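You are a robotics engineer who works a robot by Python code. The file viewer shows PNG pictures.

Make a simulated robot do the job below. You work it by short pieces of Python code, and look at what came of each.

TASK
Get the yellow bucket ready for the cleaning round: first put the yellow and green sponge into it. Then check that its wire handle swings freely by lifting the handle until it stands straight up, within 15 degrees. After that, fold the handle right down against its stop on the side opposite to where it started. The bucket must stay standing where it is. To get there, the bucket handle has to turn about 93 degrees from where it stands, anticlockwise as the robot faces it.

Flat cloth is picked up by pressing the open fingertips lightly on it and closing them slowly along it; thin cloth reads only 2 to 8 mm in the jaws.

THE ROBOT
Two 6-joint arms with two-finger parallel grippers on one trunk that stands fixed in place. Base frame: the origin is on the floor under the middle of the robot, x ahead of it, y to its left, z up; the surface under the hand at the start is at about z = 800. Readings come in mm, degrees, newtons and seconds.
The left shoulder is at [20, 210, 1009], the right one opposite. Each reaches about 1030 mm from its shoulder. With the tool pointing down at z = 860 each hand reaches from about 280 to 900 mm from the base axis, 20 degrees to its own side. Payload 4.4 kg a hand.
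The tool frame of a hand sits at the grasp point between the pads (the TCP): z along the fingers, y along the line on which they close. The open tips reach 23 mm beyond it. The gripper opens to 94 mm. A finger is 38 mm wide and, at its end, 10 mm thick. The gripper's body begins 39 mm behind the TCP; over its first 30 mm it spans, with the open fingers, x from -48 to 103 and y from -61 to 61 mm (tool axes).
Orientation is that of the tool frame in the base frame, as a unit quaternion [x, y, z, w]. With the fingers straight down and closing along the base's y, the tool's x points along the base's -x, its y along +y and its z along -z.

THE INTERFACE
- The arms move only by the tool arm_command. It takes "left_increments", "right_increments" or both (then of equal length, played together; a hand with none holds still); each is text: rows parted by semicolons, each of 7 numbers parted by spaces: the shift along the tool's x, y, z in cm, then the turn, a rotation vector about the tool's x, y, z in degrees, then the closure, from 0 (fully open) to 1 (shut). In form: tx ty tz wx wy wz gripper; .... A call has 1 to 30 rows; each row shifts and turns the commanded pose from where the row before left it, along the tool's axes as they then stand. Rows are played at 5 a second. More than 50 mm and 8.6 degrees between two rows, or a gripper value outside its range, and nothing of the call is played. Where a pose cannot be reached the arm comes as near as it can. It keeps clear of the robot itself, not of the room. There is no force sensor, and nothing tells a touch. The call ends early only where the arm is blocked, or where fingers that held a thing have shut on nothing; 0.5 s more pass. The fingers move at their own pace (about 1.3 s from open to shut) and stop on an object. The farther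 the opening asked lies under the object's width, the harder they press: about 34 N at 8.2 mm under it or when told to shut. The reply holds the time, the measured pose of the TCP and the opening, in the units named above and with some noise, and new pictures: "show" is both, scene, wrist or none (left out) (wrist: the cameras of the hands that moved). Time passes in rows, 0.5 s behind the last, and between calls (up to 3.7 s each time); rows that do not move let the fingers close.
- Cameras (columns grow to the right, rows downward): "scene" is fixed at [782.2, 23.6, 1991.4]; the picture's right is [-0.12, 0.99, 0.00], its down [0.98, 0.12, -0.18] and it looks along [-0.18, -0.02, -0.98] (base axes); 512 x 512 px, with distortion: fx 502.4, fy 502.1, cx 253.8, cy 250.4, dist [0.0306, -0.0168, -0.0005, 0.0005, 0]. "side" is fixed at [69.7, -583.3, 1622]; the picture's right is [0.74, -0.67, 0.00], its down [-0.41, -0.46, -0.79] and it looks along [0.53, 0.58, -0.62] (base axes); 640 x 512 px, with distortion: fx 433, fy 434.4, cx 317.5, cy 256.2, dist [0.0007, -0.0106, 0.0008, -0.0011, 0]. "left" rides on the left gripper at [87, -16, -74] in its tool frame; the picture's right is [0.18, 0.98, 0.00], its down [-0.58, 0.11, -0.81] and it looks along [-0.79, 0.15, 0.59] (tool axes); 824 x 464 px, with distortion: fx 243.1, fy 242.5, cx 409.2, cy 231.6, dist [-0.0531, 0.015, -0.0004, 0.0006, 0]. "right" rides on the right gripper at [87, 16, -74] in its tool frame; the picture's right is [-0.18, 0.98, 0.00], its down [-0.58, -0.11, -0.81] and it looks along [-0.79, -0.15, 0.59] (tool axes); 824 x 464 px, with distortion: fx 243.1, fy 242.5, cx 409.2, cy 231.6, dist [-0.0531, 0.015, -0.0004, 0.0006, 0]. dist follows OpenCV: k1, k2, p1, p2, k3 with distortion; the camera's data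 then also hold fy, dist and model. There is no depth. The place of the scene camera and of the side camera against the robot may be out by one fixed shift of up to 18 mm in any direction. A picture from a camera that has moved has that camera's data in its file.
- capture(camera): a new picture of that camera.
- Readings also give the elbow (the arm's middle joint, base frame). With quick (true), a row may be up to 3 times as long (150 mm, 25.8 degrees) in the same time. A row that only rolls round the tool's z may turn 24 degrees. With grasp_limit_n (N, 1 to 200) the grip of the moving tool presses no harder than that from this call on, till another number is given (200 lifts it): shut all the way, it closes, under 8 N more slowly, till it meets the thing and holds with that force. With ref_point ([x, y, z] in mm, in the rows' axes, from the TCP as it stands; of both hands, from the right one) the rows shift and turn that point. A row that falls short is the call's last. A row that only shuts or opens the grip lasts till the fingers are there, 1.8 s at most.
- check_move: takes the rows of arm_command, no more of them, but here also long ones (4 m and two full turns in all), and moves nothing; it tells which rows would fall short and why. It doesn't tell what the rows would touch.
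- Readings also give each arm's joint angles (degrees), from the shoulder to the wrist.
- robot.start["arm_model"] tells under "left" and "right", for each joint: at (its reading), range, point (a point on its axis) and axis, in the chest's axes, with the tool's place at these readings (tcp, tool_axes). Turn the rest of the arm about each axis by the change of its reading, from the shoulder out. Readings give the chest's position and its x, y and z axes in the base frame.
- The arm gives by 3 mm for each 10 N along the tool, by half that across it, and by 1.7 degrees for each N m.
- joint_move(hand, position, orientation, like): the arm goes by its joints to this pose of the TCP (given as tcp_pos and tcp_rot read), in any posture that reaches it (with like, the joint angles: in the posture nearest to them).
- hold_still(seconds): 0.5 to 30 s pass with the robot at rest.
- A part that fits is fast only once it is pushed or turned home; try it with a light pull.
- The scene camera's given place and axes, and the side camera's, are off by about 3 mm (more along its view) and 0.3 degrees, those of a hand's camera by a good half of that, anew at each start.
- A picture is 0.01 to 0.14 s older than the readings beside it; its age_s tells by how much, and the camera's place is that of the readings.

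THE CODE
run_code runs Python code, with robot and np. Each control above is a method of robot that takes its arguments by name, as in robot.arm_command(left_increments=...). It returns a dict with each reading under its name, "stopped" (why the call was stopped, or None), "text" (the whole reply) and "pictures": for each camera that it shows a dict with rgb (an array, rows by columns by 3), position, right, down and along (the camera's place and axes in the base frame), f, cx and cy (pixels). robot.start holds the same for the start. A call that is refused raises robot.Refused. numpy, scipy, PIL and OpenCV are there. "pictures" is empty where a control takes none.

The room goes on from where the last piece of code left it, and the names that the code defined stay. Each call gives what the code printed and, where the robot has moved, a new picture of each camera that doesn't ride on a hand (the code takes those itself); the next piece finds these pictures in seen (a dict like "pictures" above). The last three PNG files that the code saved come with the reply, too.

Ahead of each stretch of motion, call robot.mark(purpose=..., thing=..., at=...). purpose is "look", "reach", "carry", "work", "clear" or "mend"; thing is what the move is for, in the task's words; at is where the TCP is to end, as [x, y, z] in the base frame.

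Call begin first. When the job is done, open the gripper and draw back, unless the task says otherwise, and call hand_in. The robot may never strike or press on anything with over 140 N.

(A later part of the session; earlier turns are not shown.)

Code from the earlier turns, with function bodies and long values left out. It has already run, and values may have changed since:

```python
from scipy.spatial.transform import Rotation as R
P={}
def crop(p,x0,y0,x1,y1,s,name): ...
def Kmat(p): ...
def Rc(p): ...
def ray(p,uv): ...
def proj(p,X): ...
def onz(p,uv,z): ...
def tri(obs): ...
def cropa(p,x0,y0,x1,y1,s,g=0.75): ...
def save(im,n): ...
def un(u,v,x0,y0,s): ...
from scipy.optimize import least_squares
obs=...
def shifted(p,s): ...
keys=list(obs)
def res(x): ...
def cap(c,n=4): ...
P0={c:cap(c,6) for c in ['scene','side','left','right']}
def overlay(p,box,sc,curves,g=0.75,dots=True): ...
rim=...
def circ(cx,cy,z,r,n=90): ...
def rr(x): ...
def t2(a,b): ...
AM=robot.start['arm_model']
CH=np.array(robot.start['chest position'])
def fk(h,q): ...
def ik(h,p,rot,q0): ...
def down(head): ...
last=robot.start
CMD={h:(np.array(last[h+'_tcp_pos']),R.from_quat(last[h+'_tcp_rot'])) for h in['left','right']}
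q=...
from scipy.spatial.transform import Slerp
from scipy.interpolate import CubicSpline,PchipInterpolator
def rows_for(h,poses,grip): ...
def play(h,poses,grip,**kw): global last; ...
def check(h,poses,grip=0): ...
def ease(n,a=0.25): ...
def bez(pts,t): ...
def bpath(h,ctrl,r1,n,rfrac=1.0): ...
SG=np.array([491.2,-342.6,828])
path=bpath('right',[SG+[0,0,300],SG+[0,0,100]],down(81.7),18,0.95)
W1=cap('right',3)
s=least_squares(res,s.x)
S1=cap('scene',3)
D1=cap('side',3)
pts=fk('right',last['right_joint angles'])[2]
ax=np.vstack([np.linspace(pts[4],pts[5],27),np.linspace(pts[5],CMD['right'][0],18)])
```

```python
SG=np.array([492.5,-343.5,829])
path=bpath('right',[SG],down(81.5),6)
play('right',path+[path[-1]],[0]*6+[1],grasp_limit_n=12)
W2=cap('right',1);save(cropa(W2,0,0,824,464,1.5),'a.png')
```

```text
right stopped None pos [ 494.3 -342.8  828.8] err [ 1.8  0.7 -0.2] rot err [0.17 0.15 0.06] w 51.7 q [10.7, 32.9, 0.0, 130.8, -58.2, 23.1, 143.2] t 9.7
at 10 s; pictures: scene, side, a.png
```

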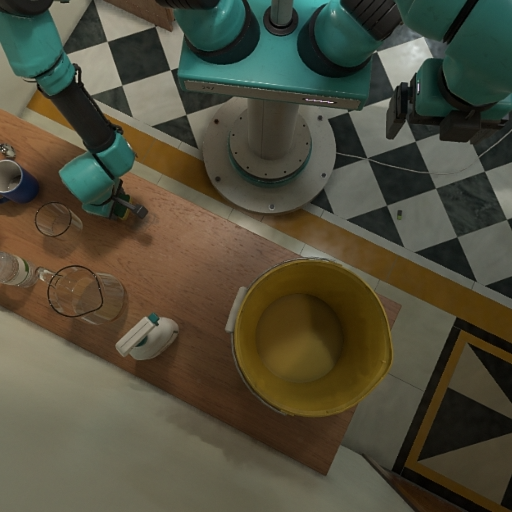

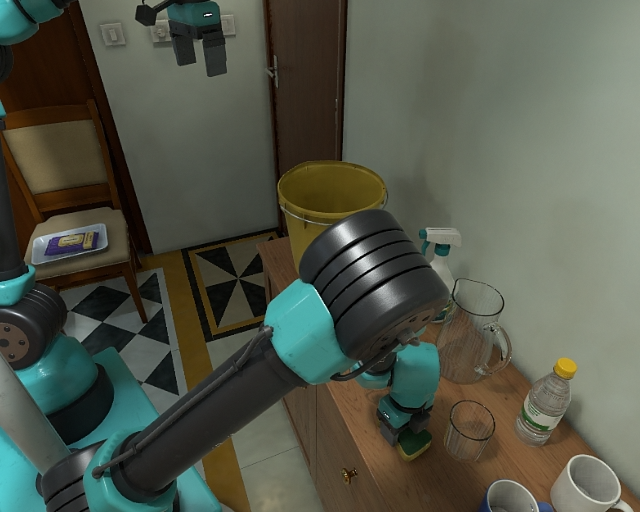

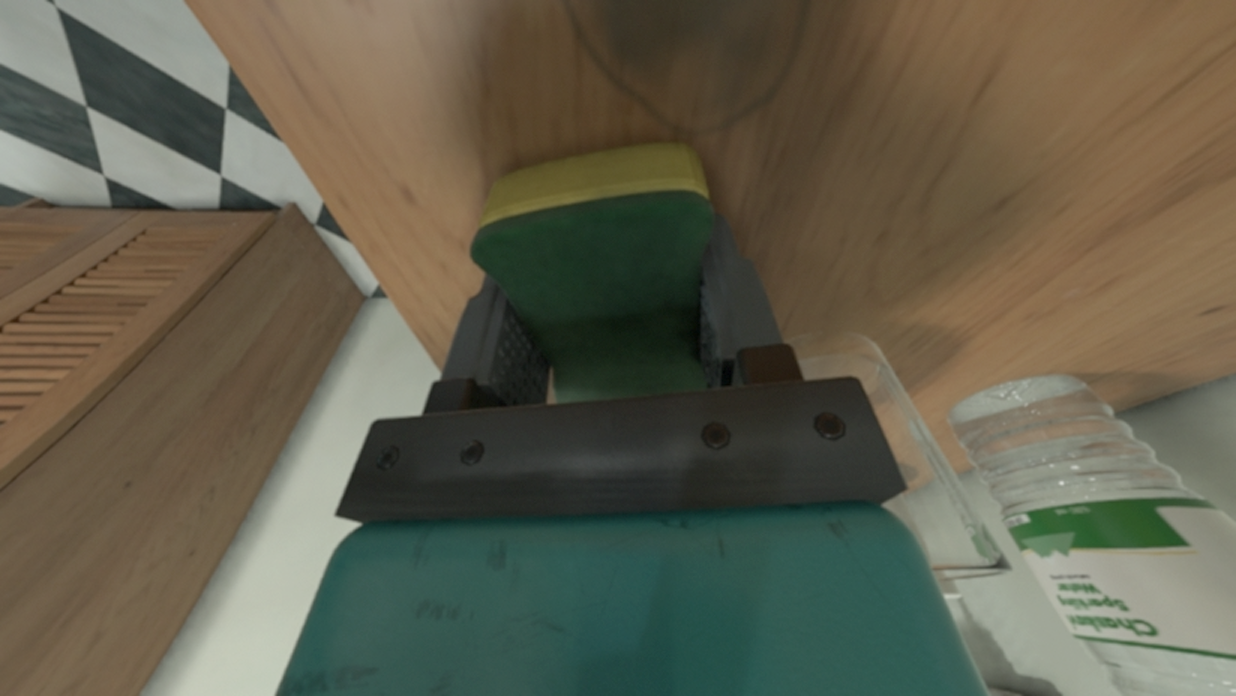

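```python
SH={'scene':s.x[:3]+s.x[3:6],'side':s.x[:3]+s.x[6:9]}
for c in SH:P0[c]['position']=P0[c]['raw_position']+SH[c]
f=least_squares(rr,[740,134,1070,133],loss='soft_l1');BC=f.x;print(BC,rr(BC))
def sync(h,n=6):
    rs=[robot.capture(camera='scene') for i in range(n)]
    if h+'_tcp_pos' not in rs[0]: rs=[last]
    CMD[h]=(np.mean([r[h+'_tcp_pos'] for r in rs],0),R.from_quat([r[h+'_tcp_rot'] for r in rs]).mean())
sync('right');print(CMD['right'][0])
def box(x,y,z,st=6):
    g=[np.linspace(a,b,max(2,int(abs(b-a)/st)+1)) for a,b in(x,y,z)];G=np.stack(np.meshgrid(*g,indexing='ij'),-1)
    m=np.ones(G.shape[:3],bool);m[1:-1,1:-1,1:-1]=False;return G[m]
def hand_parts(w,h):
    sy=16 if h=='right' else -16
    return {'fingers':np.vstack([box((-19,19),(s_*w/2,s_*(w/2+10)),(-39,23),2) for s_ in(1,-1)]),
     'body':box((-48,40),(-64,64),(-110,-39)),'cam':box((70,112),(sy-24,sy+24),(-105,-50))}
def d_bucket(X):
    r=np.linalg.norm(X[:,:2]-BC[:2],axis=1);Q=np.c_[r,X[:,2]];a=np.array([103,800.]);b=np.array([BC[3]-2,BC[2]+2])
    t=np.clip((Q-a)@(b-a)/np.sum((b-a)**2),0,1);return (np.linalg.norm(Q-a-t[:,None]*(b-a),axis=1)-4).min()
def d_cyl(X,c,r,top): return np.hypot(np.maximum(0,np.linalg.norm(X[:,:2]-c,axis=1)-r),np.maximum(0,X[:,2]-top)).min()
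def d_things(X): return min(d_cyl(X,(560,-444),41,895),d_cyl(X,(719,-326),72,1015),d_cyl(X,(755,-155),16,1080),d_cyl(X,(782,-177),22,1080),d_cyl(X,(810,-200),18,1080),d_cyl(X,(790,-183),58,980))
def spath(h,way,r1,n):
    p0,r0=CMD[h];Wp=np.vstack([p0,way]);u=np.r_[0,np.cumsum(np.linalg.norm(np.diff(Wp,axis=0),axis=1))];u/=u[-1]
    cs=PchipInterpolator(u,Wp);sl=Slerp([0,1],R.concatenate([r0,r1]));return [(cs(t),sl(min(t,1))) for t in ease(n,0.2)]
DROP=np.array([740,109,945.])
path=spath('right',[(495,-338,900),(530,-220,1060),(605,20,1140),(690,96,1130),(732,108,1050),DROP],down(81.5),30)
H=np.vstack(list(hand_parts(52,'right').values())+[box((-58,42),(-33,33),(0,32))])
q=last['right_joint angles']
for p,r in path:
    X=r.apply(H)+p;q,e=ik('right',p,r,q);print(p.round(),round(d_bucket(X)),round(d_things(X)),q.round(),round(e,1))
check('right',path,1)
```

```text
[ 749.48  132.35 1063.77  136.47] [-1.18  0.73 -0.42 -0.5   0.06  1.58  3.39  3.32  3.68  0.8  -0.68 -2.46
 -2.05 -0.11 -1.56 -0.19  0.81 -0.04 -2.26 -3.73 -4.89 -0.8   0.34 -0.53
 -0.25  1.91  2.84  3.01  2.9   2.2   2.16  0.96  0.61 -4.05  0.99  0.8
  0.49 -0.96 -1.7  -1.53 -0.95 -0.11  1.06 -2.32 -1.11]
[ 494.3 -342.8  828.8]
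[ 494. -343.  832.] 295 4 [ 10.  33.   0. 131. -57.  23. 142.] 0.0
[ 494. -343.  841.] 294 4 [ 10.  32.   0. 130. -55.  24. 140.] 0.0
[ 494. -342.  856.] 292 5 [  9.  30.   0. 130. -51.  26. 137.] 0.0
[ 495. -340.  877.] 288 17 [  7.  28.   0. 129. -46.  28. 133.] 0.0
[ 495. -338.  902.] 282 19 [  5.  26.   0. 128. -41.  31. 129.] 0.0
[ 497. -330.  932.] 271 24 [  3.  23.   0. 126. -36.  35. 127.] 0.0
[ 502. -313.  964.] 253 51 [ -1.  21.   0. 124. -32.  39. 125.] 0.0
[ 508. -291.  995.] 230 80 [ -5.  20.   0. 122. -29.  44. 126.] 0.0
[ 516. -266. 1023.] 204 87 [ -9.  19.   0. 119. -27.  48. 126.] 0.0
[ 524. -239. 1047.] 180 99 [-12.  19.   0. 116. -25.  52. 128.] 0.0
[ 532. -213. 1064.] 159 100 [-16.  20.   0. 114. -24.  54. 129.] 0.0
[ 540. -185. 1080.] 139 108 [-19.  21.   0. 111. -23.  57. 131.] 0.0
[ 547. -152. 1095.] 122 123 [-22.  23.   0. 108. -22.  59. 133.] 0.0
[ 556. -118. 1109.] 110 140 [-25.  25.   0. 104. -20.  62. 135.] 0.0
[ 565.  -83. 1121.] 94 143 [-28.  27.   0. 100. -19.  64. 137.] 0.0
[ 576.  -48. 1130.] 67 147 [-31.  30.   0.  95. -19.  67. 138.] 0.0
[ 588.  -15. 1137.] 46 149 [-33.  33.   0.  90. -18.  69. 140.] 0.0
[ 602.   15. 1140.] 38 154 [-34.  36.   0.  85. -17.  71. 140.] 0.0
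[ 622.   43. 1139.] 38 160 [-35.  41.   0.  78. -17.  74. 140.] 0.0
[ 651.   70. 1137.] 35 167 [-35.  46.   0.  69. -17.  77. 139.] 0.0
[ 680.   91. 1132.] 31 176 [-35.  52.   0.  59. -16.  81. 138.] 0.0
[ 701.  100. 1121.] 22 179 [-35.  56.   0.  52. -16.  83. 137.] 0.0
[ 721.  105. 1088.] 23 183 [-34.  60.   0.  49. -17.  82. 136.] 0.0
[ 732.  108. 1051.] 28 178 [-32.  63.   0.  49. -17.  80. 136.] 0.0
[ 736.  108. 1020.] 25 173 [-32.  64.   0.  51. -17.  76. 136.] 0.0
[738. 109. 994.] 24 173 [-31.  65.   0.  53. -18.  74. 136.] 0.0
[739. 109. 973.] 23 173 [-31.  66.   0.  54. -18.  71. 137.] 0.0
[740. 109. 957.] 21 173 [-30.  67.   0.  55. -18.  70. 137.] 0.0
[740. 109. 948.] 20 173 [-30.  67.   0.  56. -19.  69. 137.] 0.0
[740. 109. 945.] 20 173 [-30.  67.   0.  56. -19.  69. 137.] 0.0
every row is in reach
at 10 s; pictures: scene, side
```

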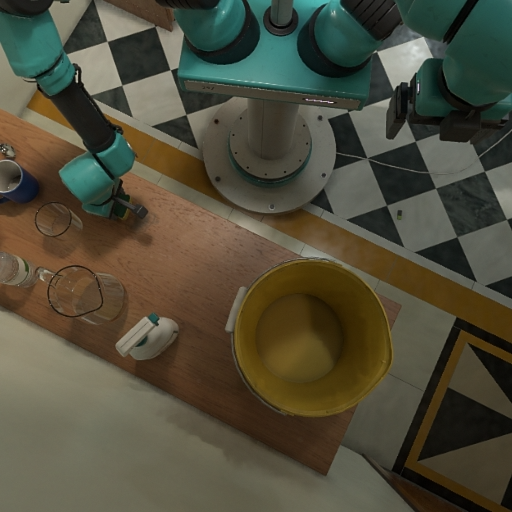

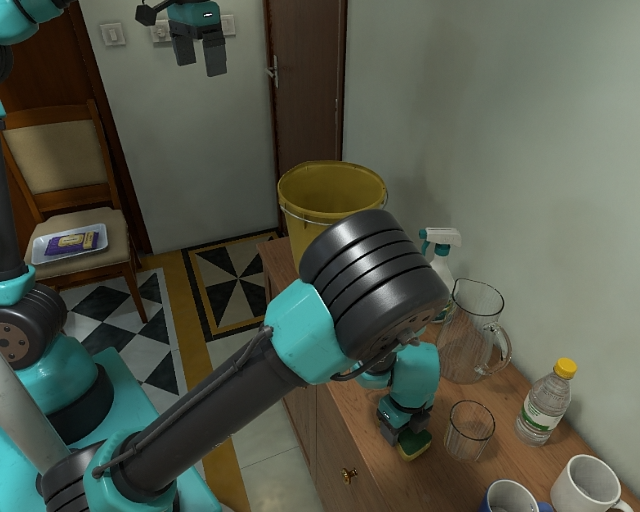

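```python
robot.mark(purpose='carry',thing='yellow and green sponge',at=DROP.tolist())
play('right',path,1)
W3=cap('right',2);S3=cap('scene',3);D3=cap('side',3)
save(cropa(W3,0,0,824,464,1.5),'a.png')
save(np.hstack([cropa(S3,190,200,410,430,3.5),cropa(D3,210,70,430,300,3.5)]),'b.png')
```

```text
right stopped None pos [737.9 108.7 945.4] err [-2.1 -0.3  0.4] rot err [-0.42 -0.21  0.06] w 43.8 q [-30.1, 66.7, 0.0, 56.6, -19.2, 68.2, 137.5] t 16.3
at 16 s; pictures: scene, side, a.png, b.png
```

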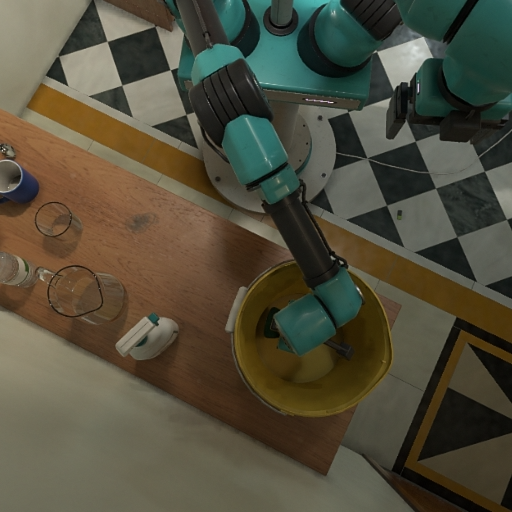

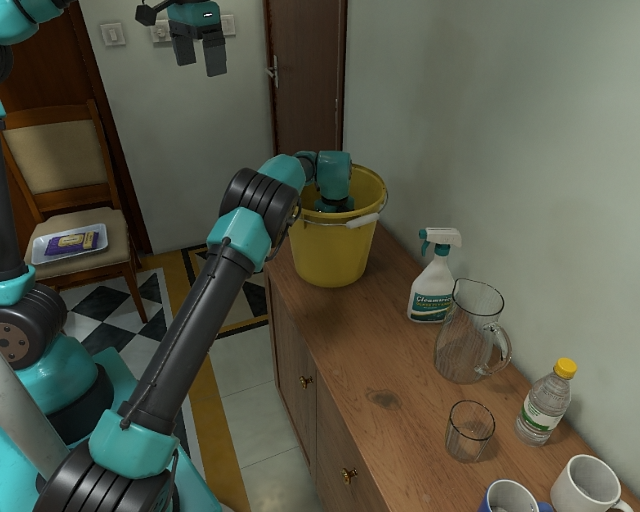

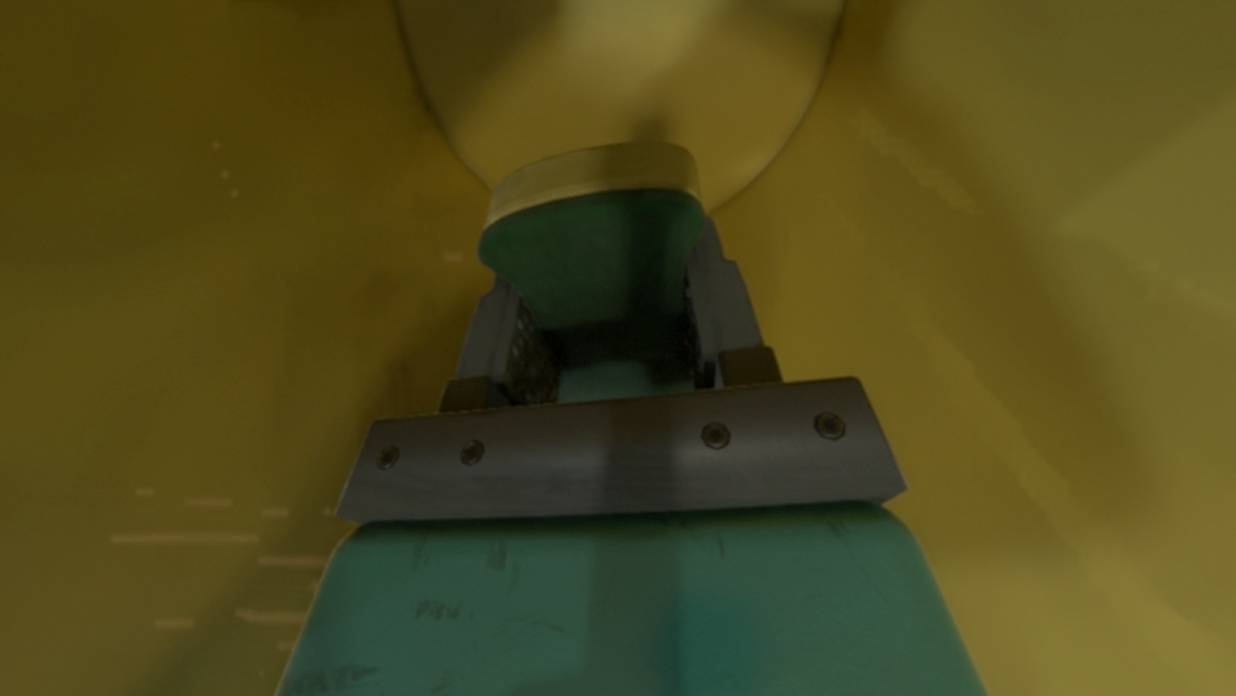

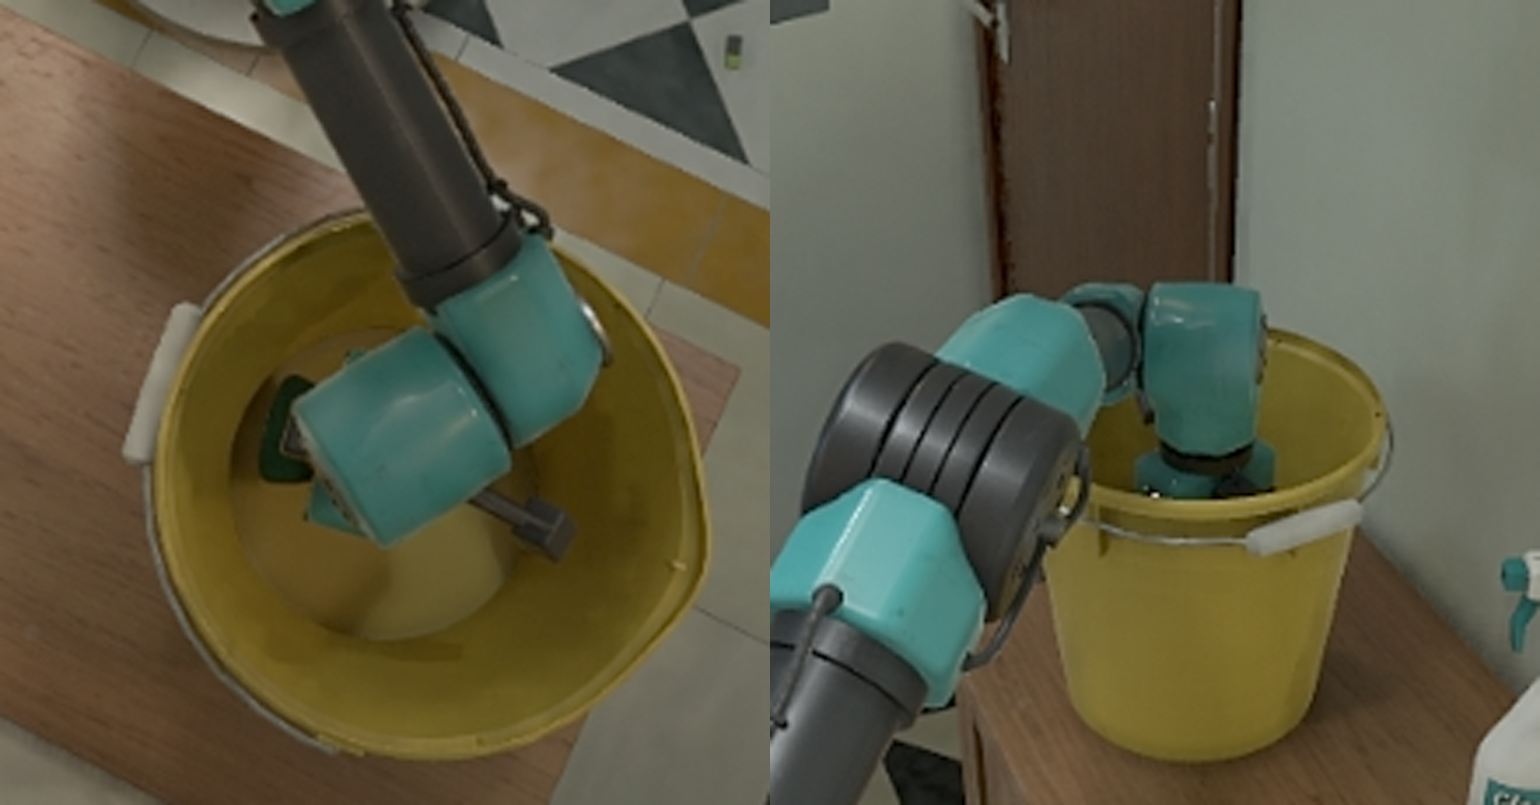

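```python
sync('right')
DROP=np.array([746,112,912.])
robot.mark(purpose='carry',thing='yellow and green sponge',at=DROP.tolist())
path=bpath('right',[DROP],down(81.5),3)
play('right',path,1)
robot.mark(purpose='clear',thing='yellow and green sponge',at=[715,102,1112])
play('right',[path[-1]],0.1)
W4=cap('right',2);L4=cap('left',2)
save(np.vstack([cropa(W4,0,0,824,464,1.2),cropa(L4,0,0,824,464,1.2)]),'a.png')
```

```text
right stopped None pos [746.1 110.7 910.5] err [ 0.1 -1.3 -1.5] rot err [ 0.15 -0.17 -0.01] w 43.8 q [-29.2, 69.6, 0.0, 55.4, -19.1, 66.1, 137.2] t 17.3
right stopped None pos [746.1 110.7 910.7] err [ 0.1 -1.3 -1.3] rot err [ 0.15 -0.17 -0.01] w 84.4 q [-29.2, 69.5, 0.0, 55.5, -19.1, 66.1, 137.2] t 18.3
at 18 s; pictures: scene, side, a.png
```

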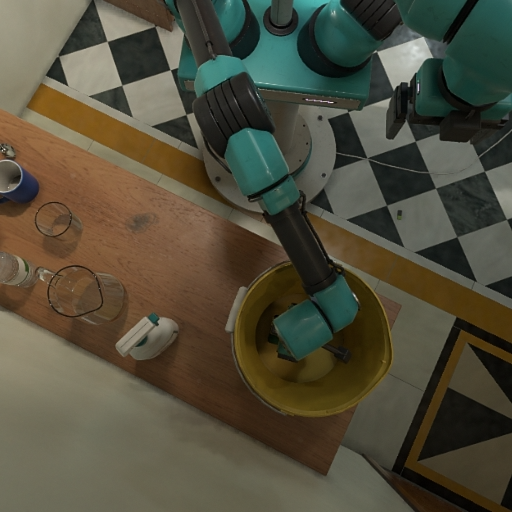

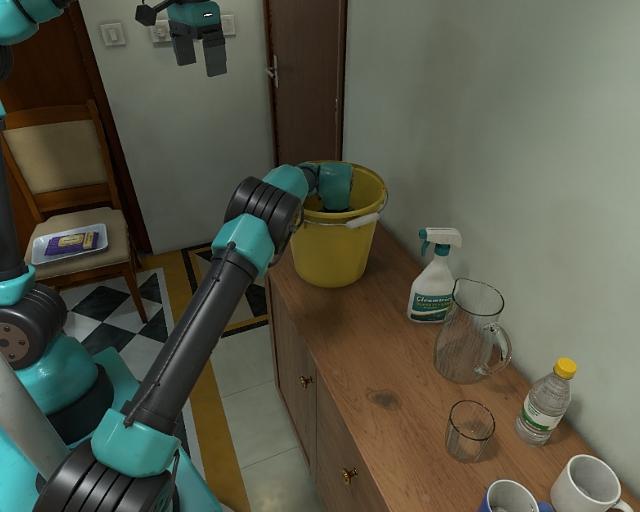

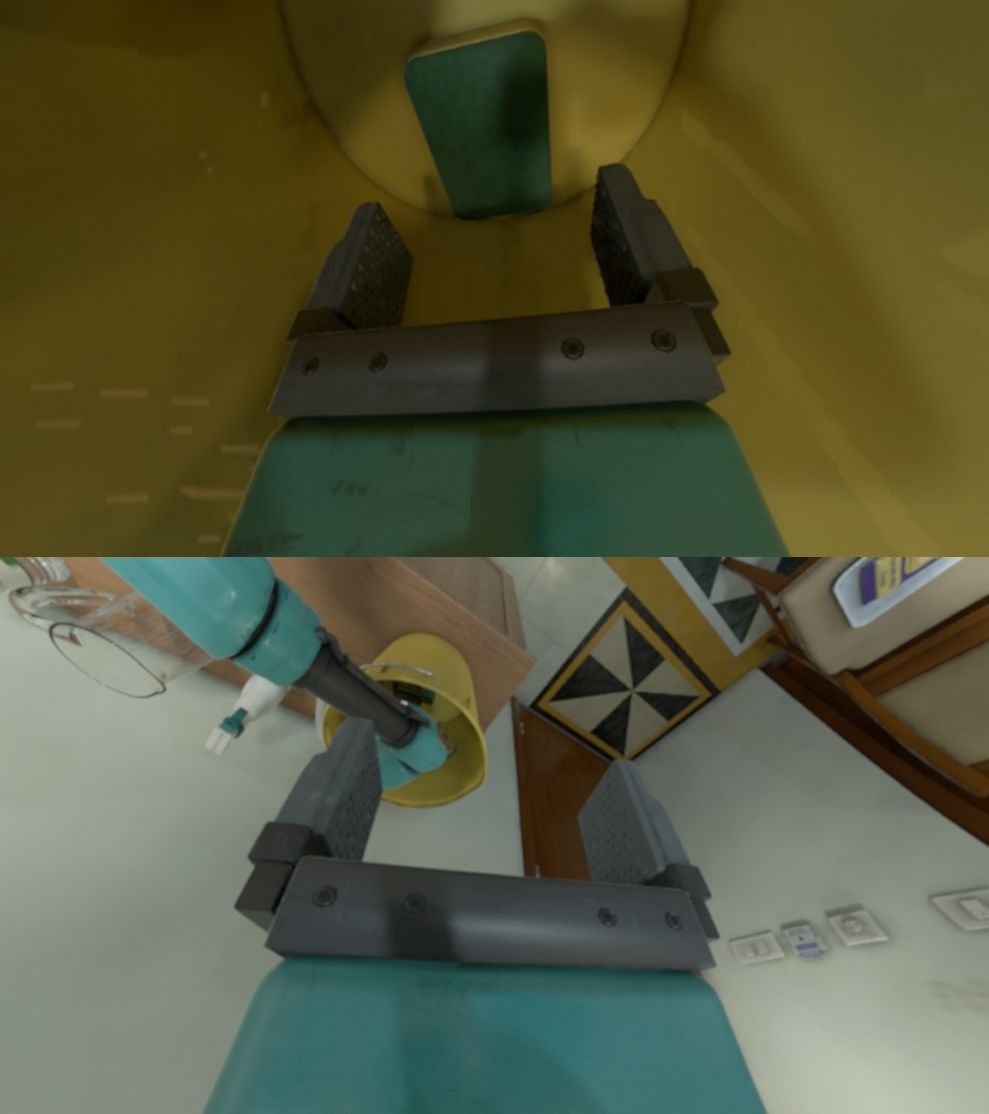

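```python
O=np.array([748.5,131.5,1046.]);YAW=-12.;RH=146.
def frame():
    a=np.array([np.cos(np.radians(YAW)),np.sin(np.radians(YAW)),0]);return a,np.array([a[1],-a[0],0])
def hpose(th,al,ta,tr,side=1,beta=0):
    # ta,tr: TCP place along the axis / radially from the sleeve centre; beta: turn of the hand about the sleeve
    a,n=frame();Z=np.array([0,0,1.]);E=lambda t:n*np.cos(np.radians(t))+Z*np.sin(np.radians(t))
    e=E(th);e2=E(th+beta);c,s_=np.cos(np.radians(al)),np.sin(np.radians(al))
    z=a*c-e2*s_;x=-side*(a*s_+e2*c)
    return O+e*RH+a*ta+e2*tr,R.from_matrix(np.c_[x,np.cross(z,x),z])
for h in['left','right']:
  for al in[30,45,60]:
    print(h,al)
    q0,e=ik(h,*hpose(90,al,-35,15),AM[h]['at']);out={}
    for seq in(range(90,-4,-3),range(90,184,3)):
        q=q0
        for th in seq:
            q,e=ik(h,*hpose(th,al,-35,15),q);out[th]=(q,e)
    for th in[-3,30,60,90,120,150,183]:print('  ',th,out[th][0].round(),round(out[th][1],1),fk(h,out[th][0])[2][[3,5]].round().tolist())
```

```text
left 30
   -3 [ -24.   51.    0.  115. -140.   87.   59.] 0.0 [[376.0, 155.0, 1310.0], [513.0, -73.0, 1033.0]]
   30 [ -26.   37.    0.  114. -129.   62.   75.] 0.0 [[305.0, 199.0, 1382.0], [519.0, -41.0, 1171.0]]
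   60 [ -21.   27.    0.  112. -122.   38.   88.] 0.0 [[254.0, 262.0, 1412.0], [538.0, 49.0, 1262.0]]
   90 [  -9.   22.    0.  107. -131.   11.  113.] 0.0 [[230.0, 322.0, 1414.0], [564.0, 171.0, 1295.0]]
   120 [ -4.  22.   0. 107. -68. -12.  72.] 0.0 [[235.0, 340.0, 1406.0], [590.0, 293.0, 1262.0]]
   150 [  8.  28.   0. 106. -75. -37.  96.] 0.0 [[275.0, 380.0, 1365.0], [609.0, 382.0, 1171.0]]
   183 [ 15.  39.   0. 106. -67. -61. 110.] 0.0 [[336.0, 403.0, 1298.0], [616.0, 414.0, 1033.0]]
left 45
   -3 [ -28.   54.    0.  110. -124.   94.   58.] 0.0 [[377.0, 116.0, 1298.0], [532.0, -115.0, 1031.0]]
   30 [ -31.   40.    0.  109. -107.   68.   64.] 0.0 [[306.0, 165.0, 1378.0], [540.0, -78.0, 1189.0]]
   60 [-27.  29.   0. 106. -90.  44.  63.] 0.0 [[257.0, 231.0, 1413.0], [562.0, 25.0, 1294.0]]
   90 [-19.  24.   0.  99. -52.  25.  41.] 0.0 [[235.0, 280.0, 1420.0], [592.0, 165.0, 1332.0]]
   120 [ -7.  26.   0.  83.  19.  32. -12.] 0.0 [[260.0, 320.0, 1397.0], [622.0, 305.0, 1294.0]]
   150 [  8.  33.   0.  75.  58.  50. -31.] 0.0 [[306.0, 374.0, 1343.0], [643.0, 407.0, 1189.0]]
   183 [ 18.  44.   0.  75.  84.  69. -35.] 0.0 [[359.0, 419.0, 1259.0], [651.0, 444.0, 1031.0]]
left 60
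   -3 [ -30.   58.    0.  103. -109.  102.   56.] 0.0 [[382.0, 83.0, 1280.0], [562.0, -150.0, 1030.0]]
   30 [-34.  44.   0. 100. -89.  77.  55.] 0.0 [[315.0, 131.0, 1366.0], [571.0, -109.0, 1203.0]]
   60 [-30.  34.   0.  95. -67.  57.  45.] 0.0 [[273.0, 199.0, 1404.0], [595.0, 4.0, 1318.0]]
   90 [-21.  28.   0.  86. -30.  46.  21.] 0.0 [[261.0, 257.0, 1409.0], [628.0, 157.0, 1360.0]]
   120 [-7. 30.  0. 73. 14. 52. -7.] 0.0 [[288.0, 310.0, 1381.0], [660.0, 311.0, 1318.0]]
   150 [  7.  37.   0.  65.  47.  67. -21.] 0.0 [[334.0, 367.0, 1321.0], [684.0, 423.0, 1203.0]]
   183 [ 18.  49.   0.  64.  75.  83. -26.] 0.0 [[383.0, 412.0, 1228.0], [693.0, 464.0, 1030.0]]
right 30
   -3 [ -17.   34.    0.  108. -100.    6.  172.] 172.4 [[303.0, -254.0, 1381.0], [603.0, -82.0, 1207.0]]
   30 [ -22.   31.    0.  110. -124.   27.  172.] 72.3 [[276.0, -240.0, 1401.0], [547.0, -17.0, 1241.0]]
   60 [ -29.   34.    0.  106. -119.   36.  153.] 0.0 [[277.0, -199.0, 1401.0], [538.0, 49.0, 1262.0]]
   90 [-40.  45.   0.  87. -89.  54. 104.] 0.0 [[295.0, -96.0, 1372.0], [564.0, 171.0, 1295.0]]
   120 [-45.  62.   0.  63. -83.  73.  71.] 0.0 [[325.0, 13.0, 1289.0], [590.0, 293.0, 1262.0]]
   150 [-46.  82.   0.  36. -90.  86.  39.] 0.0 [[346.0, 100.0, 1146.0], [609.0, 382.0, 1171.0]]
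   183 [ -43.   98.    0.   21. -106.   90.   12.] 5.4 [[352.0, 123.0, 1019.0], [611.0, 409.0, 1033.0]]
right 45
   -3 [-18.  42.   0. 120. -15. -63.  80.] 0.0 [[346.0, -219.0, 1347.0], [532.0, -115.0, 1031.0]]
   30 [ -18.   30.    0.  108. -127.    8.  172.] 60.6 [[276.0, -260.0, 1399.0], [565.0, -55.0, 1249.0]]
   60 [-30.  33.   0. 102. -91.  24. 126.] 0.0 [[268.0, -200.0, 1407.0], [562.0, 25.0, 1294.0]]
   90 [-41.  47.   0.  77. -64.  56.  83.] 0.0 [[296.0, -81.0, 1367.0], [592.0, 165.0, 1332.0]]
   120 [-46.  69.   0.  42. -66.  84.  55.] 0.0 [[334.0, 52.0, 1240.0], [622.0, 305.0, 1294.0]]
   150 [-46.  88.   0.  22. -83.  95.  31.] 29.1 [[343.0, 118.0, 1105.0], [615.0, 382.0, 1182.0]]
   183 [ -44.   98.    0.   22. -105.   99.   12.] 39.9 [[352.0, 123.0, 1018.0], [612.0, 409.0, 1030.0]]
right 60
   -3 [ -2.  43.   0. 102. 124.  55. -73.] 0.0 [[369.0, -303.0, 1309.0], [562.0, -150.0, 1030.0]]
   30 [-19.  32.   0.  93.  67.  13. -20.] 0.0 [[285.0, -252.0, 1394.0], [571.0, -109.0, 1203.0]]
   60 [-33.  34.   0.  91. -37.  28.  76.] 0.0 [[270.0, -181.0, 1405.0], [595.0, 3.0, 1318.0]]
   90 [-41.  51.   0.  62. -42.  66.  65.] 0.0 [[311.0, -60.0, 1346.0], [628.0, 157.0, 1360.0]]
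   120 [-46.  78.   0.  20. -57.  97.  43.] 20.4 [[345.0, 83.0, 1180.0], [639.0, 296.0, 1310.0]]
   150 [-47.  87.   0.  21. -78. 102.  31.] 62.7 [[342.0, 117.0, 1110.0], [619.0, 375.0, 1190.0]]
   183 [ -43.   98.    0.   22. -103.  107.   13.] 74.2 [[353.0, 122.0, 1018.0], [615.0, 406.0, 1027.0]]
at 18 s; pictures: none, as the robot has not moved
```

```python
sync('right')
def camat(h,p,r):
    sy=1 if h=='right' else -1
    q=dict(P0[h]);q['position']=p+r.apply([87,16*sy,-74])
    r0=R.from_quat(robot.start[h+'_tcp_rot'])
    for k in['right','down','along']:q[k]=(r*r0.inv()).apply(P0[h][k])
    return q
def wire(th,n=60):
    a,nn=frame();e=nn*np.cos(np.radians(th))+np.array([0,0,1])*np.sin(np.radians(th));t=np.linspace(0,np.pi,n)
    return O+np.outer(144*np.cos(t),a)+np.outer(RH*np.sin(t),e)
ims=[]
for p,hd in [((570,-40,1190),160),((540,-80,1230),180),((430,-290,1300),200),((420,-260,1350),195)]:
    p=np.array(p,float);q,e=ik('right',p,down(hd),AM['right']['at']);el=fk('right',q)[2][3];print(p,q.round(),el.round(),proj(P0['side'],el))
    ims.append(overlay(camat('right',p,down(hd)),(0,0,824,464),1,[(circ(*BC),(255,0,0)),(wire(-3),(0,255,255))]))
save(np.vstack([np.hstack(ims[:2]),np.hstack(ims[2:])]),'a.png')
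```

```text
[ 570.  -40. 1190.] [-33.  28.   0.  89. -17.  75.  60.] [ 234. -211. 1427.] [[197.33 156.55]]
[ 540.  -80. 1230.] [-33.  22.   0.  91. -17.  79.  38.] [ 197. -244. 1442.] [[175.68 164.91]]
[ 430. -290. 1300.] [-21.  -0.   0. 100. -19.  88.   3.] [  55. -357. 1453.] [[ 24.38 302.28]]
[ 420. -260. 1350.] [-27.   0.   0.  94. -18.  95.  12.] [  57. -352. 1455.] [[ 23.88 293.32]]
at 18 s; pictures: a.png
```

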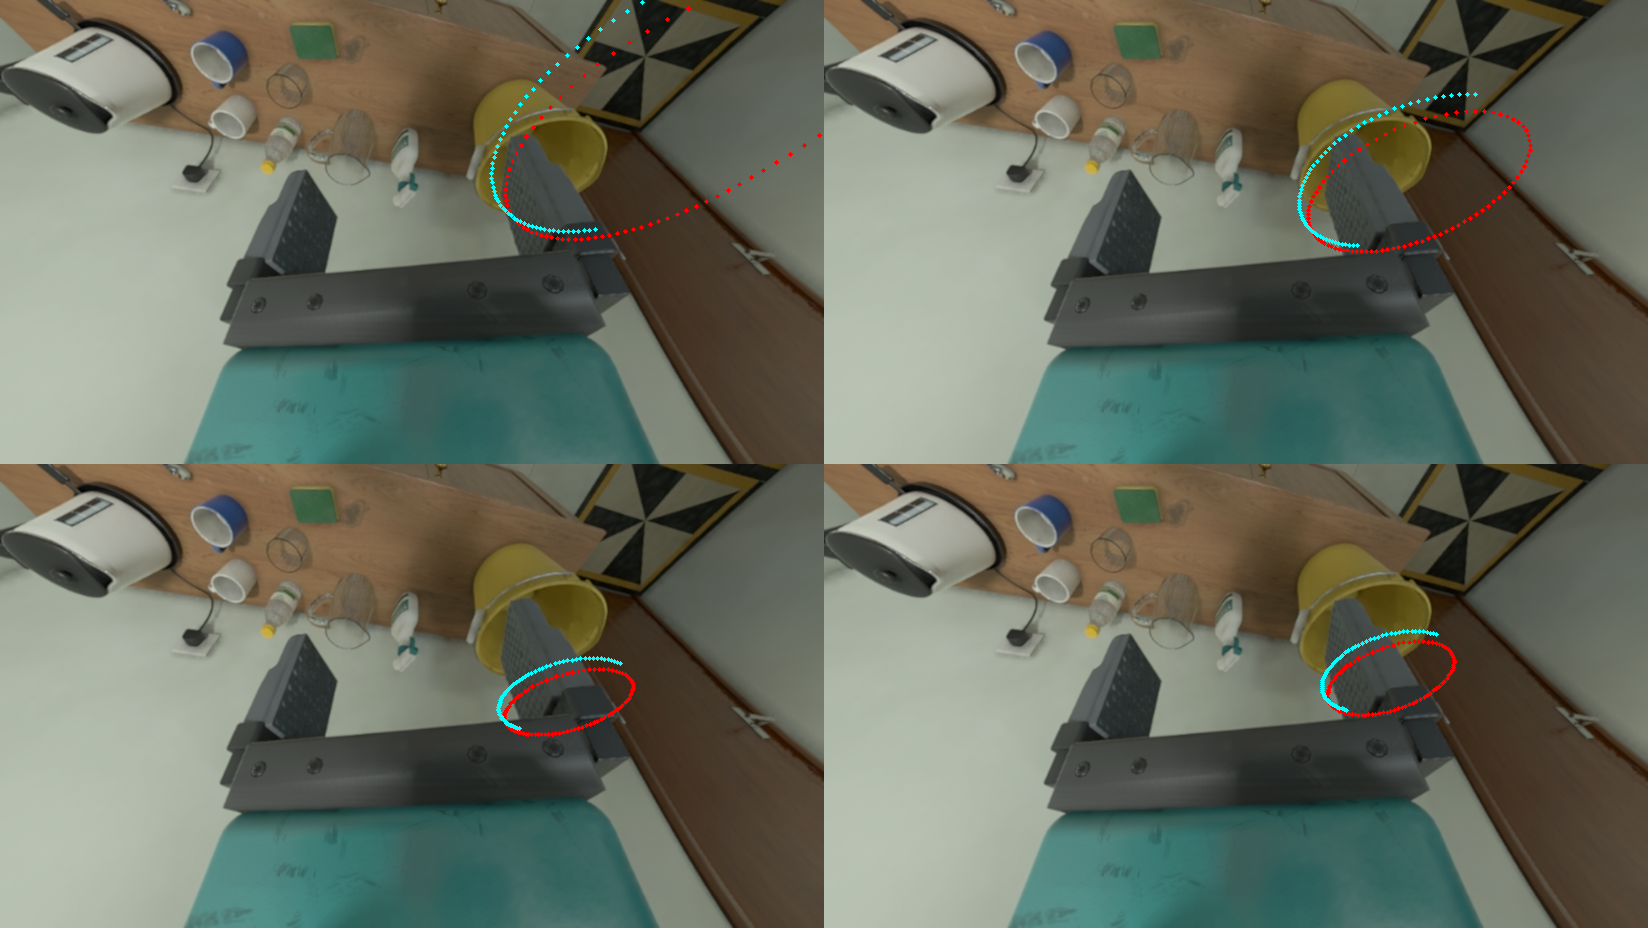

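```python
PARK=np.array([410,-350,1280.])
pa=spath('right',[(740,109,1000),(728,106,1070),(700,90,1125),(640,30,1162),(570,-45,1190)],down(165),22)
hd=np.r_[np.zeros(9),ease(13,0.2)]*(165-81.5)+81.5
pa=[(p,down(h_)) for (p,_),h_ in zip(pa,hd)]
H=np.vstack(list(hand_parts(85,'right').values()))
cl=[round(d_bucket(r.apply(H)+p)) for p,r in pa];print(cl,min(d_things(r.apply(H)+p) for p,r in pa));assert min(cl)>14
check('right',pa,0.1)
robot.mark(purpose='clear',thing='yellow and green sponge',at=PARK.tolist())
play('right',pa,np.r_[np.full(12,0.1),np.zeros(10)])
W5=cap('right',4);S5=cap('scene',2)
if last['stopped'] is None:
    pb=bpath('right',[PARK],down(180),11)
    play('right',pb,0)
W6=cap('right',4)
save(cropa(W5,420,0,824,280,3.5),'a.png');save(cropa(W6,420,80,824,360,3.5),'b.png')
```

```text
[20, 21, 23, 25, 26, 26, 26, 32, 43, 35, 33, 39, 49, 61, 71, 74, 81, 90, 99, 108, 113, 115] 178.7853749383045
every row is in reach
right stopped None pos [ 570.7  -44.3 1191.7] err [0.7 0.7 1.7] rot err [0.16 0.33 0.05] w 94.2 q [-33.0, 28.0, 0.0, 88.9, -16.9, 75.2, 54.1] t 23.0
right stopped None pos [ 410.8 -349.8 1282. ] err [0.8 0.2 2. ] rot err [0.23 0.11 0.11] w 94.2 q [-13.1, -3.9, 0.0, 103.4, -19.3, 85.5, 15.4] t 25.6
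at 26 s; pictures: scene, side, a.png, b.png
```

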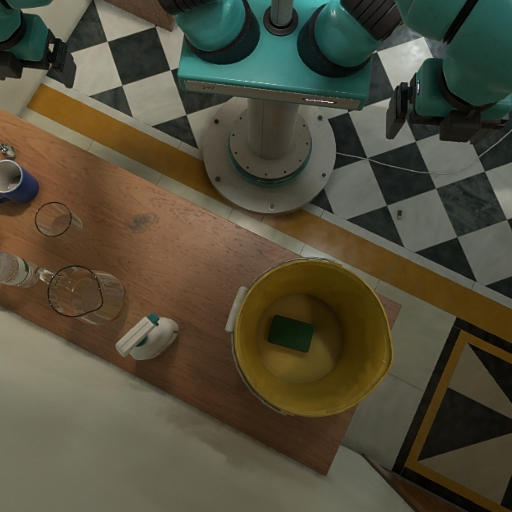

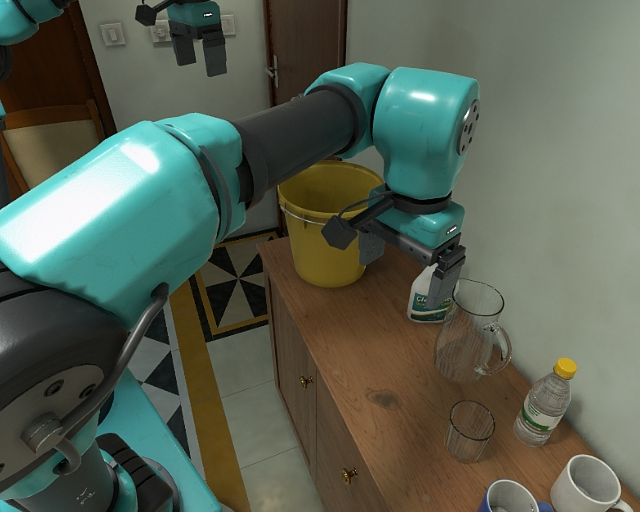

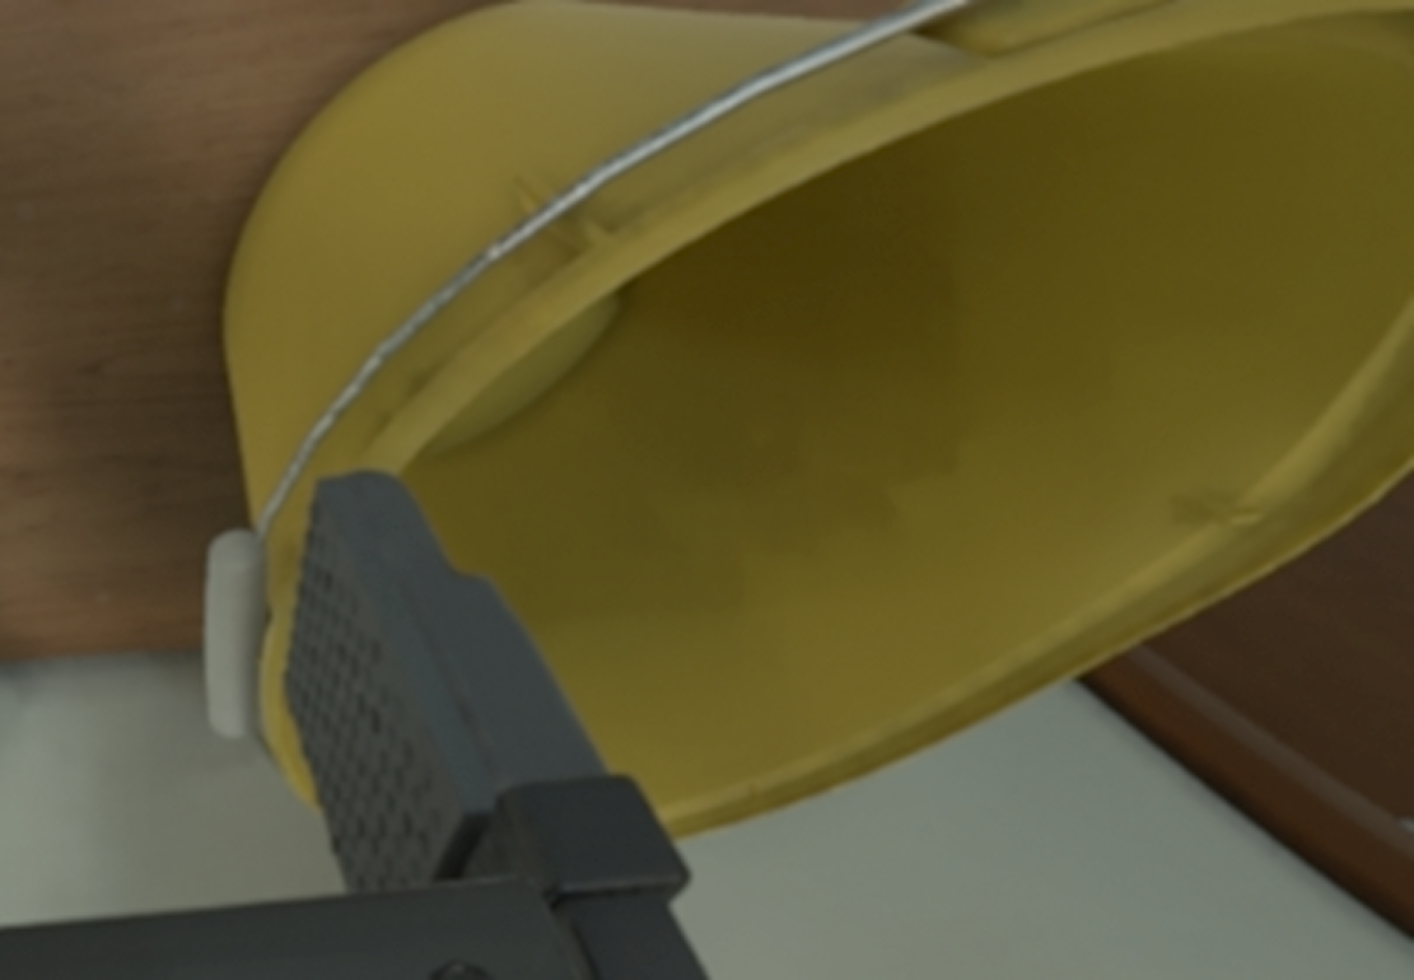

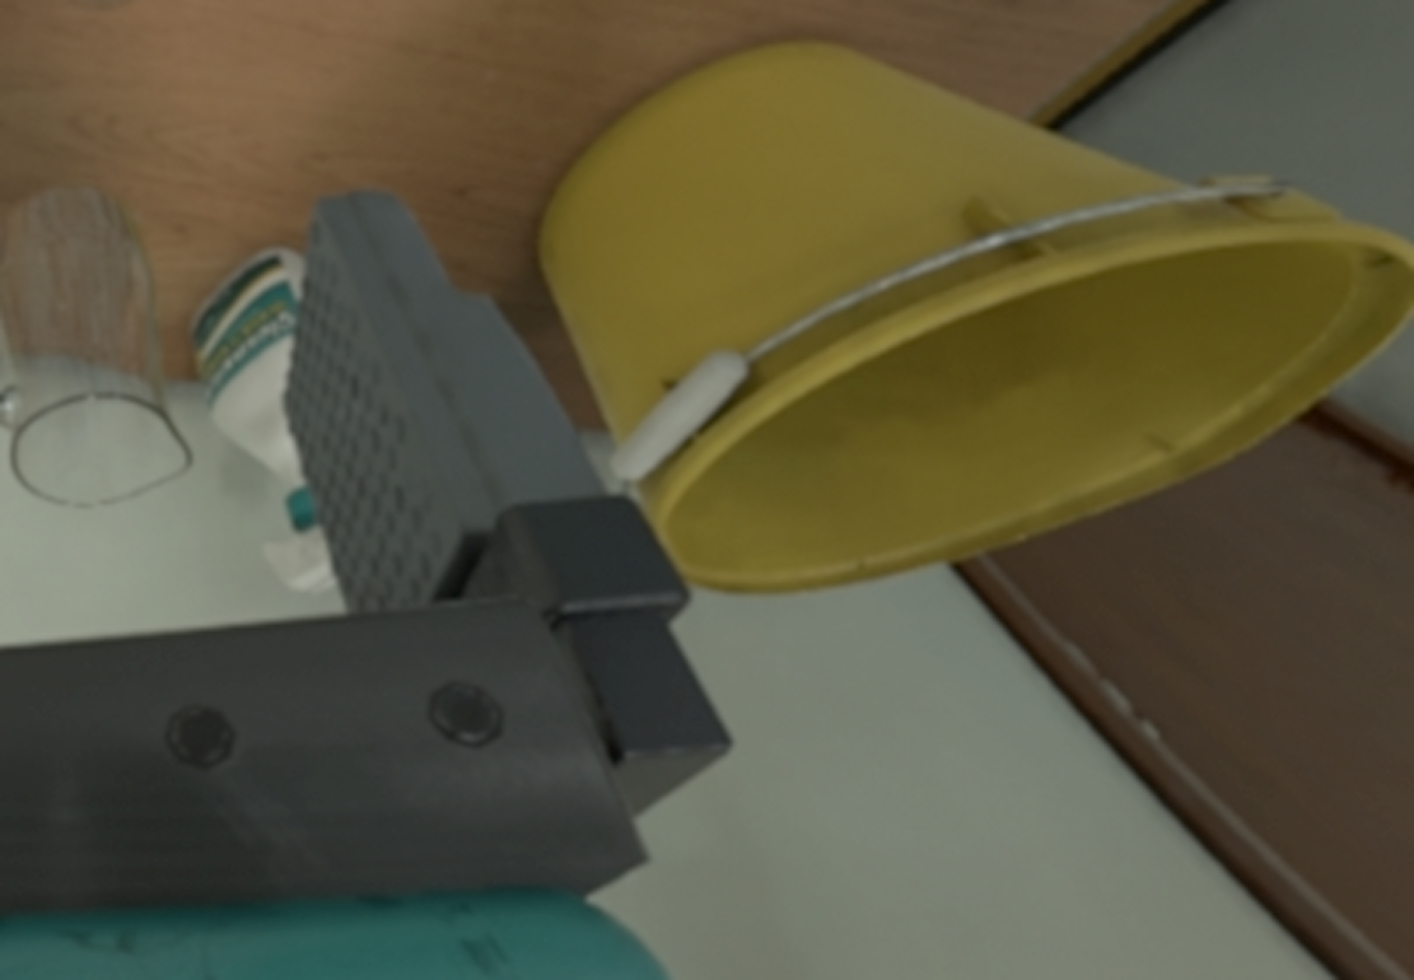

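```python
V={c:(P0[c],c) for c in P0};V.update({'W1':(W1,'right'),'W4':(W4,'right'),'W5':(W5,'right'),'W6':(W6,'right')})
U5=lambda L:[un(u,v,420,0,3.5) for u,v in L];U6=lambda L:[un(u,v,420,80,3.5) for u,v in L]
rim['W5']=U5([(385,460),(460,385),(560,303),(700,222),(850,145),(1000,88),(1150,40),(1300,8),(275,690)])
rim['W6']=U6([(665,520),(700,463),(780,402),(900,333),(1040,277),(1160,246),(1300,232),(700,575),(780,585)])
wr={'W5':U5([(265,525),(315,438),(382,352),(492,256),(610,171),(760,86),(930,10)]),
'W6':U6([(755,353),(830,308),(910,273),(995,241),(1085,216),(1190,194)]),
'scene':[un(u,v,210,240,5) for u,v in[(110,480),(116,560),(140,640),(175,710),(222,772),(290,825),(350,862),(240,190),(310,138),(380,106),(460,92),(540,92)]],
'side':[un(u,v,260,140,6) for u,v in[(165,433),(230,468),(300,492),(380,507),(480,511),(735,412),(762,365),(765,325)]],
'left':[un(u,v,250,50,6) for u,v in[(150,368),(185,320),(250,275),(330,245),(430,234),(520,245),(600,265)]],
'right':[un(u,v,455,65,6) for u,v in[(205,458),(285,385),(380,330),(480,290),(580,267),(650,265)]]}
bot={'scene':[un(u,v,210,240,5) for u,v in[(232,480),(290,335),(450,267),(610,335),(670,490),(620,630),(450,714),(300,650)]],
'W4':[un(u,v,0,0,1.2) for u,v in[(279,10),(298,75),(335,143),(425,210),(580,198),(650,128),(678,70),(690,10)]]}
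obs['gn']['W5']=U5([(236,547)])[0];obs['gf']['W5']=U5([(231,725)])[0];obs['sp']['W5']=U5([(1238,517)])[0]
obs['gn']['W6']=U6([(728,367)])[0];obs['gf']['W6']=U6([(627,468)])[0];obs['sp']['W6']=U6([(1165,446)])[0];obs['pn']['W6']=U6([(1280,188)])[0]
obs['jug']={'scene':un(297,484,0,170,4),'side':un(250,263,395,210,3),'W6':U6([(92,448)])[0]}
cams=['scene','side','left','right']
def adj(p,c,x):
    i=cams.index(c);w=x[6*i:6*i+3];t=x[6*i+3:6*i+6];M=Rc(p);q=dict(p)
    q['position']=p['raw_position']+M.T@t+(x[24:27] if i<2 else 0)
    M2=R.from_rotvec(np.radians(w)).as_matrix()@M;q['right'],q['down'],q['along']=M2;return q
def cdist(p,C,uvs):
    ok=((C-p['position'])@p['along'])>20;L=proj(p,C[ok]);out=[]
    for uv in uvs:
        j=np.argmin(np.linalg.norm((L[:-1]+L[1:])/2-uv,axis=1));d=L[j+1]-L[j];e=np.array(uv)-L[j];out.append((d[0]*e[1]-d[1]*e[0])/np.linalg.norm(d))
    return np.array(out)
free=['A','B','C','D','tc','jug']
names='cx cy zr rr yaw zp hw rw th0 rs ls zb rb rsp zsp'.split()
def model(m):
    cx,cy,zr,rr_,yaw,zp,hw,rw,th0,rs,ls,zb,rb,rsp,zsp=m
    a=np.array([np.cos(np.radians(yaw)),np.sin(np.radians(yaw)),0]);n=np.array([a[1],-a[0],0]);e=n*np.cos(np.radians(th0))+np.array([0,0,np.sin(np.radians(th0))]);o=np.array([cx,cy,zp])
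    t=np.linspace(0,np.pi,200)
    return dict(rim=circ(cx,cy,zr,rr_,400),bot=circ(cx,cy,zb,rb,400),wire=o+np.outer(hw*np.cos(t),a)+np.outer(rw*np.sin(t),e),gn=o+e*rs-a*ls,gf=o+e*rs+a*ls,pn=o-a*hw,sp=np.array([cx,cy,zsp])-n*rsp)
def res2(x,verbose=False):
    Q={k:adj(p,c,x) for k,(p,c) in V.items()};M=model(x[27:42]);r=[]
    for i,k in enumerate(free):M[k]=x[42+3*i:45+3*i]
    for k,o in obs.items():
        for c,uv in o.items():
            e=proj(Q[c],M[k])[0]-uv;r+=list(e/(1.5 if c in('W1','L2') else 0.8))
            if verbose and k not in free:print(k,c,e)
    for nm,D,sg in(('rim',rim,1.3),('wire',wr,0.7),('bot',bot,1.0)):
        for c,uvs in D.items():
            e=cdist(Q[c],M[nm],uvs);r+=list(e/sg)
            if verbose:print(nm,c,e.round(1))
    pri=np.r_[[.3]*3,3,3,5,[.3]*3,3,3,5,[.2]*3,1.7,1.7,2.5,[.2]*3,1.7,1.7,2.5,10,10,10]
    return np.r_[r,x[:27]/pri]
x0=np.r_[np.zeros(24),-6,5,-12,749,132,1065,136,-12,1046,145,147,-3,147,43,803,100,133,1053,np.concatenate([tri([(V[c][0],uv) for c,uv in obs[k].items()])[0] for k in free])]
F=least_squares(res2,x0,loss='soft_l1',diff_step=None,x_scale='jac',max_nfev=40)
def report(F):
    sd=np.sqrt(np.diag(np.linalg.inv(F.jac.T@F.jac)));print(F.cost,F.x[:27])
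    for n_,v,e in zip(names,F.x[27:42],sd[27:42]):print(n_,round(v,2),'+-',round(e,2))
report(F);res2(F.x,True);print(F.x[42:])
```

```text
40.191095869738774 [  0.14  -0.03   0.09   2.52  -0.06   1.08   0.02   0.22  -0.05   1.02
   0.96  -2.     0.38  -0.1    0.05   0.88   0.68   1.42  -0.07  -0.2
  -0.12  -0.51   0.56   1.5   -4.61   5.66 -11.1 ]
cx 750.92 +- 0.85
cy 134.38 +- 0.84
zr 1063.52 +- 2.17
rr 136.64 +- 0.57
yaw -12.23 +- 0.23
zp 1045.72 +- 2.21
hw 145.53 +- 0.59
rw 145.88 +- 0.84
th0 -2.32 +- 0.49
rs 145.77 +- 0.76
ls 42.54 +- 0.63
zb 811.3 +- 2.64
rb 100.22 +- 0.98
rsp 136.0 +- 1.59
zsp 1054.49 +- 2.6
gn scene [-0.36  0.6 ]
gn side [-0.25  0.08]
gn left [0.11 0.27]
gn right [0.38 0.47]
gn W5 [-0.22  0.04]
gn W6 [ 0.44 -1.08]
gf scene [-0.2   0.15]
gf side [-0.36  0.2 ]
gf right [ 0.07 -0.85]
gf W5 [ 0.07 -0.31]
gf W6 [-1.05  0.95]
pn side [ 0.37 -0.48]
pn left [-0.31 -0.45]
pn right [-0.52 -0.38]
pn W6 [ 0.39 -0.09]
sp scene [0.32 0.22]
sp side [-0.4  -0.44]
sp right [1.26 0.81]
sp W5 [-4.2  -0.53]
sp W6 [1.54 0.79]
rim scene [ 0.2  1.1  0.3 -0.   0.1  0.8  1.7  1.7  2.   0.4 -0.3 -0.2  0.1]
rim side [-0.2 -0.8 -0.3  0.  -0.1 -0.6 -1.  -1.6 -0.3  0.  -0.2]
rim left [-0.6  0.   0.1 -0.1 -0.3 -0.7 -0.5 -0.9 -0.6 -1.6]
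rim right [ 0.5  0.5  0.4 -0.2 -0.6 -0.6 -0.4 -0.   0.8 -1.  -0.5]
rim W5 [ 1.6  1.3  1.4 -0.9 -0.6 -1.1 -0.1  0.9 -0.2]
rim W6 [-1.4  0.1 -0.5  0.2  0.6  0.6  0.  -3.1 -1.8]
wire W5 [ 0.3  0.  -0.9  0.2  0.1 -0.  -0.5]
wire W6 [-0.3 -0.5  0.3  0.3  0.5 -0. ]
wire scene [ 0.3  0.1  0.1 -0.2 -0.5  0.2 -0.3  0.4  0.  -0.3  0.2  0.1]
wire side [-0.1  0.  -0.1 -0.2 -0.4  0.2  0.1  0.1]
wire left [ 0.1 -0.5 -0.3 -0.3 -0.2  0.2  0.1]
wire right [ 0.2 -0.1  0.3  0.3  0.1  0.4]
bot scene [-0.5 -0.   0.4  1.2  0.5 -0.4  0.1 -0.3]
bot W4 [ 0.5 -0.4  0.1 -1.7  0.6  0.6  0.6 -1.8]
[ 453.16 -393.8   831.36  467.11 -299.95  830.1   530.44 -308.09  833.43
  516.74 -402.36  832.67  646.97  364.29  797.    721.38 -324.74 1008.41]
at 26 s; pictures: none, as the robot has not moved
```

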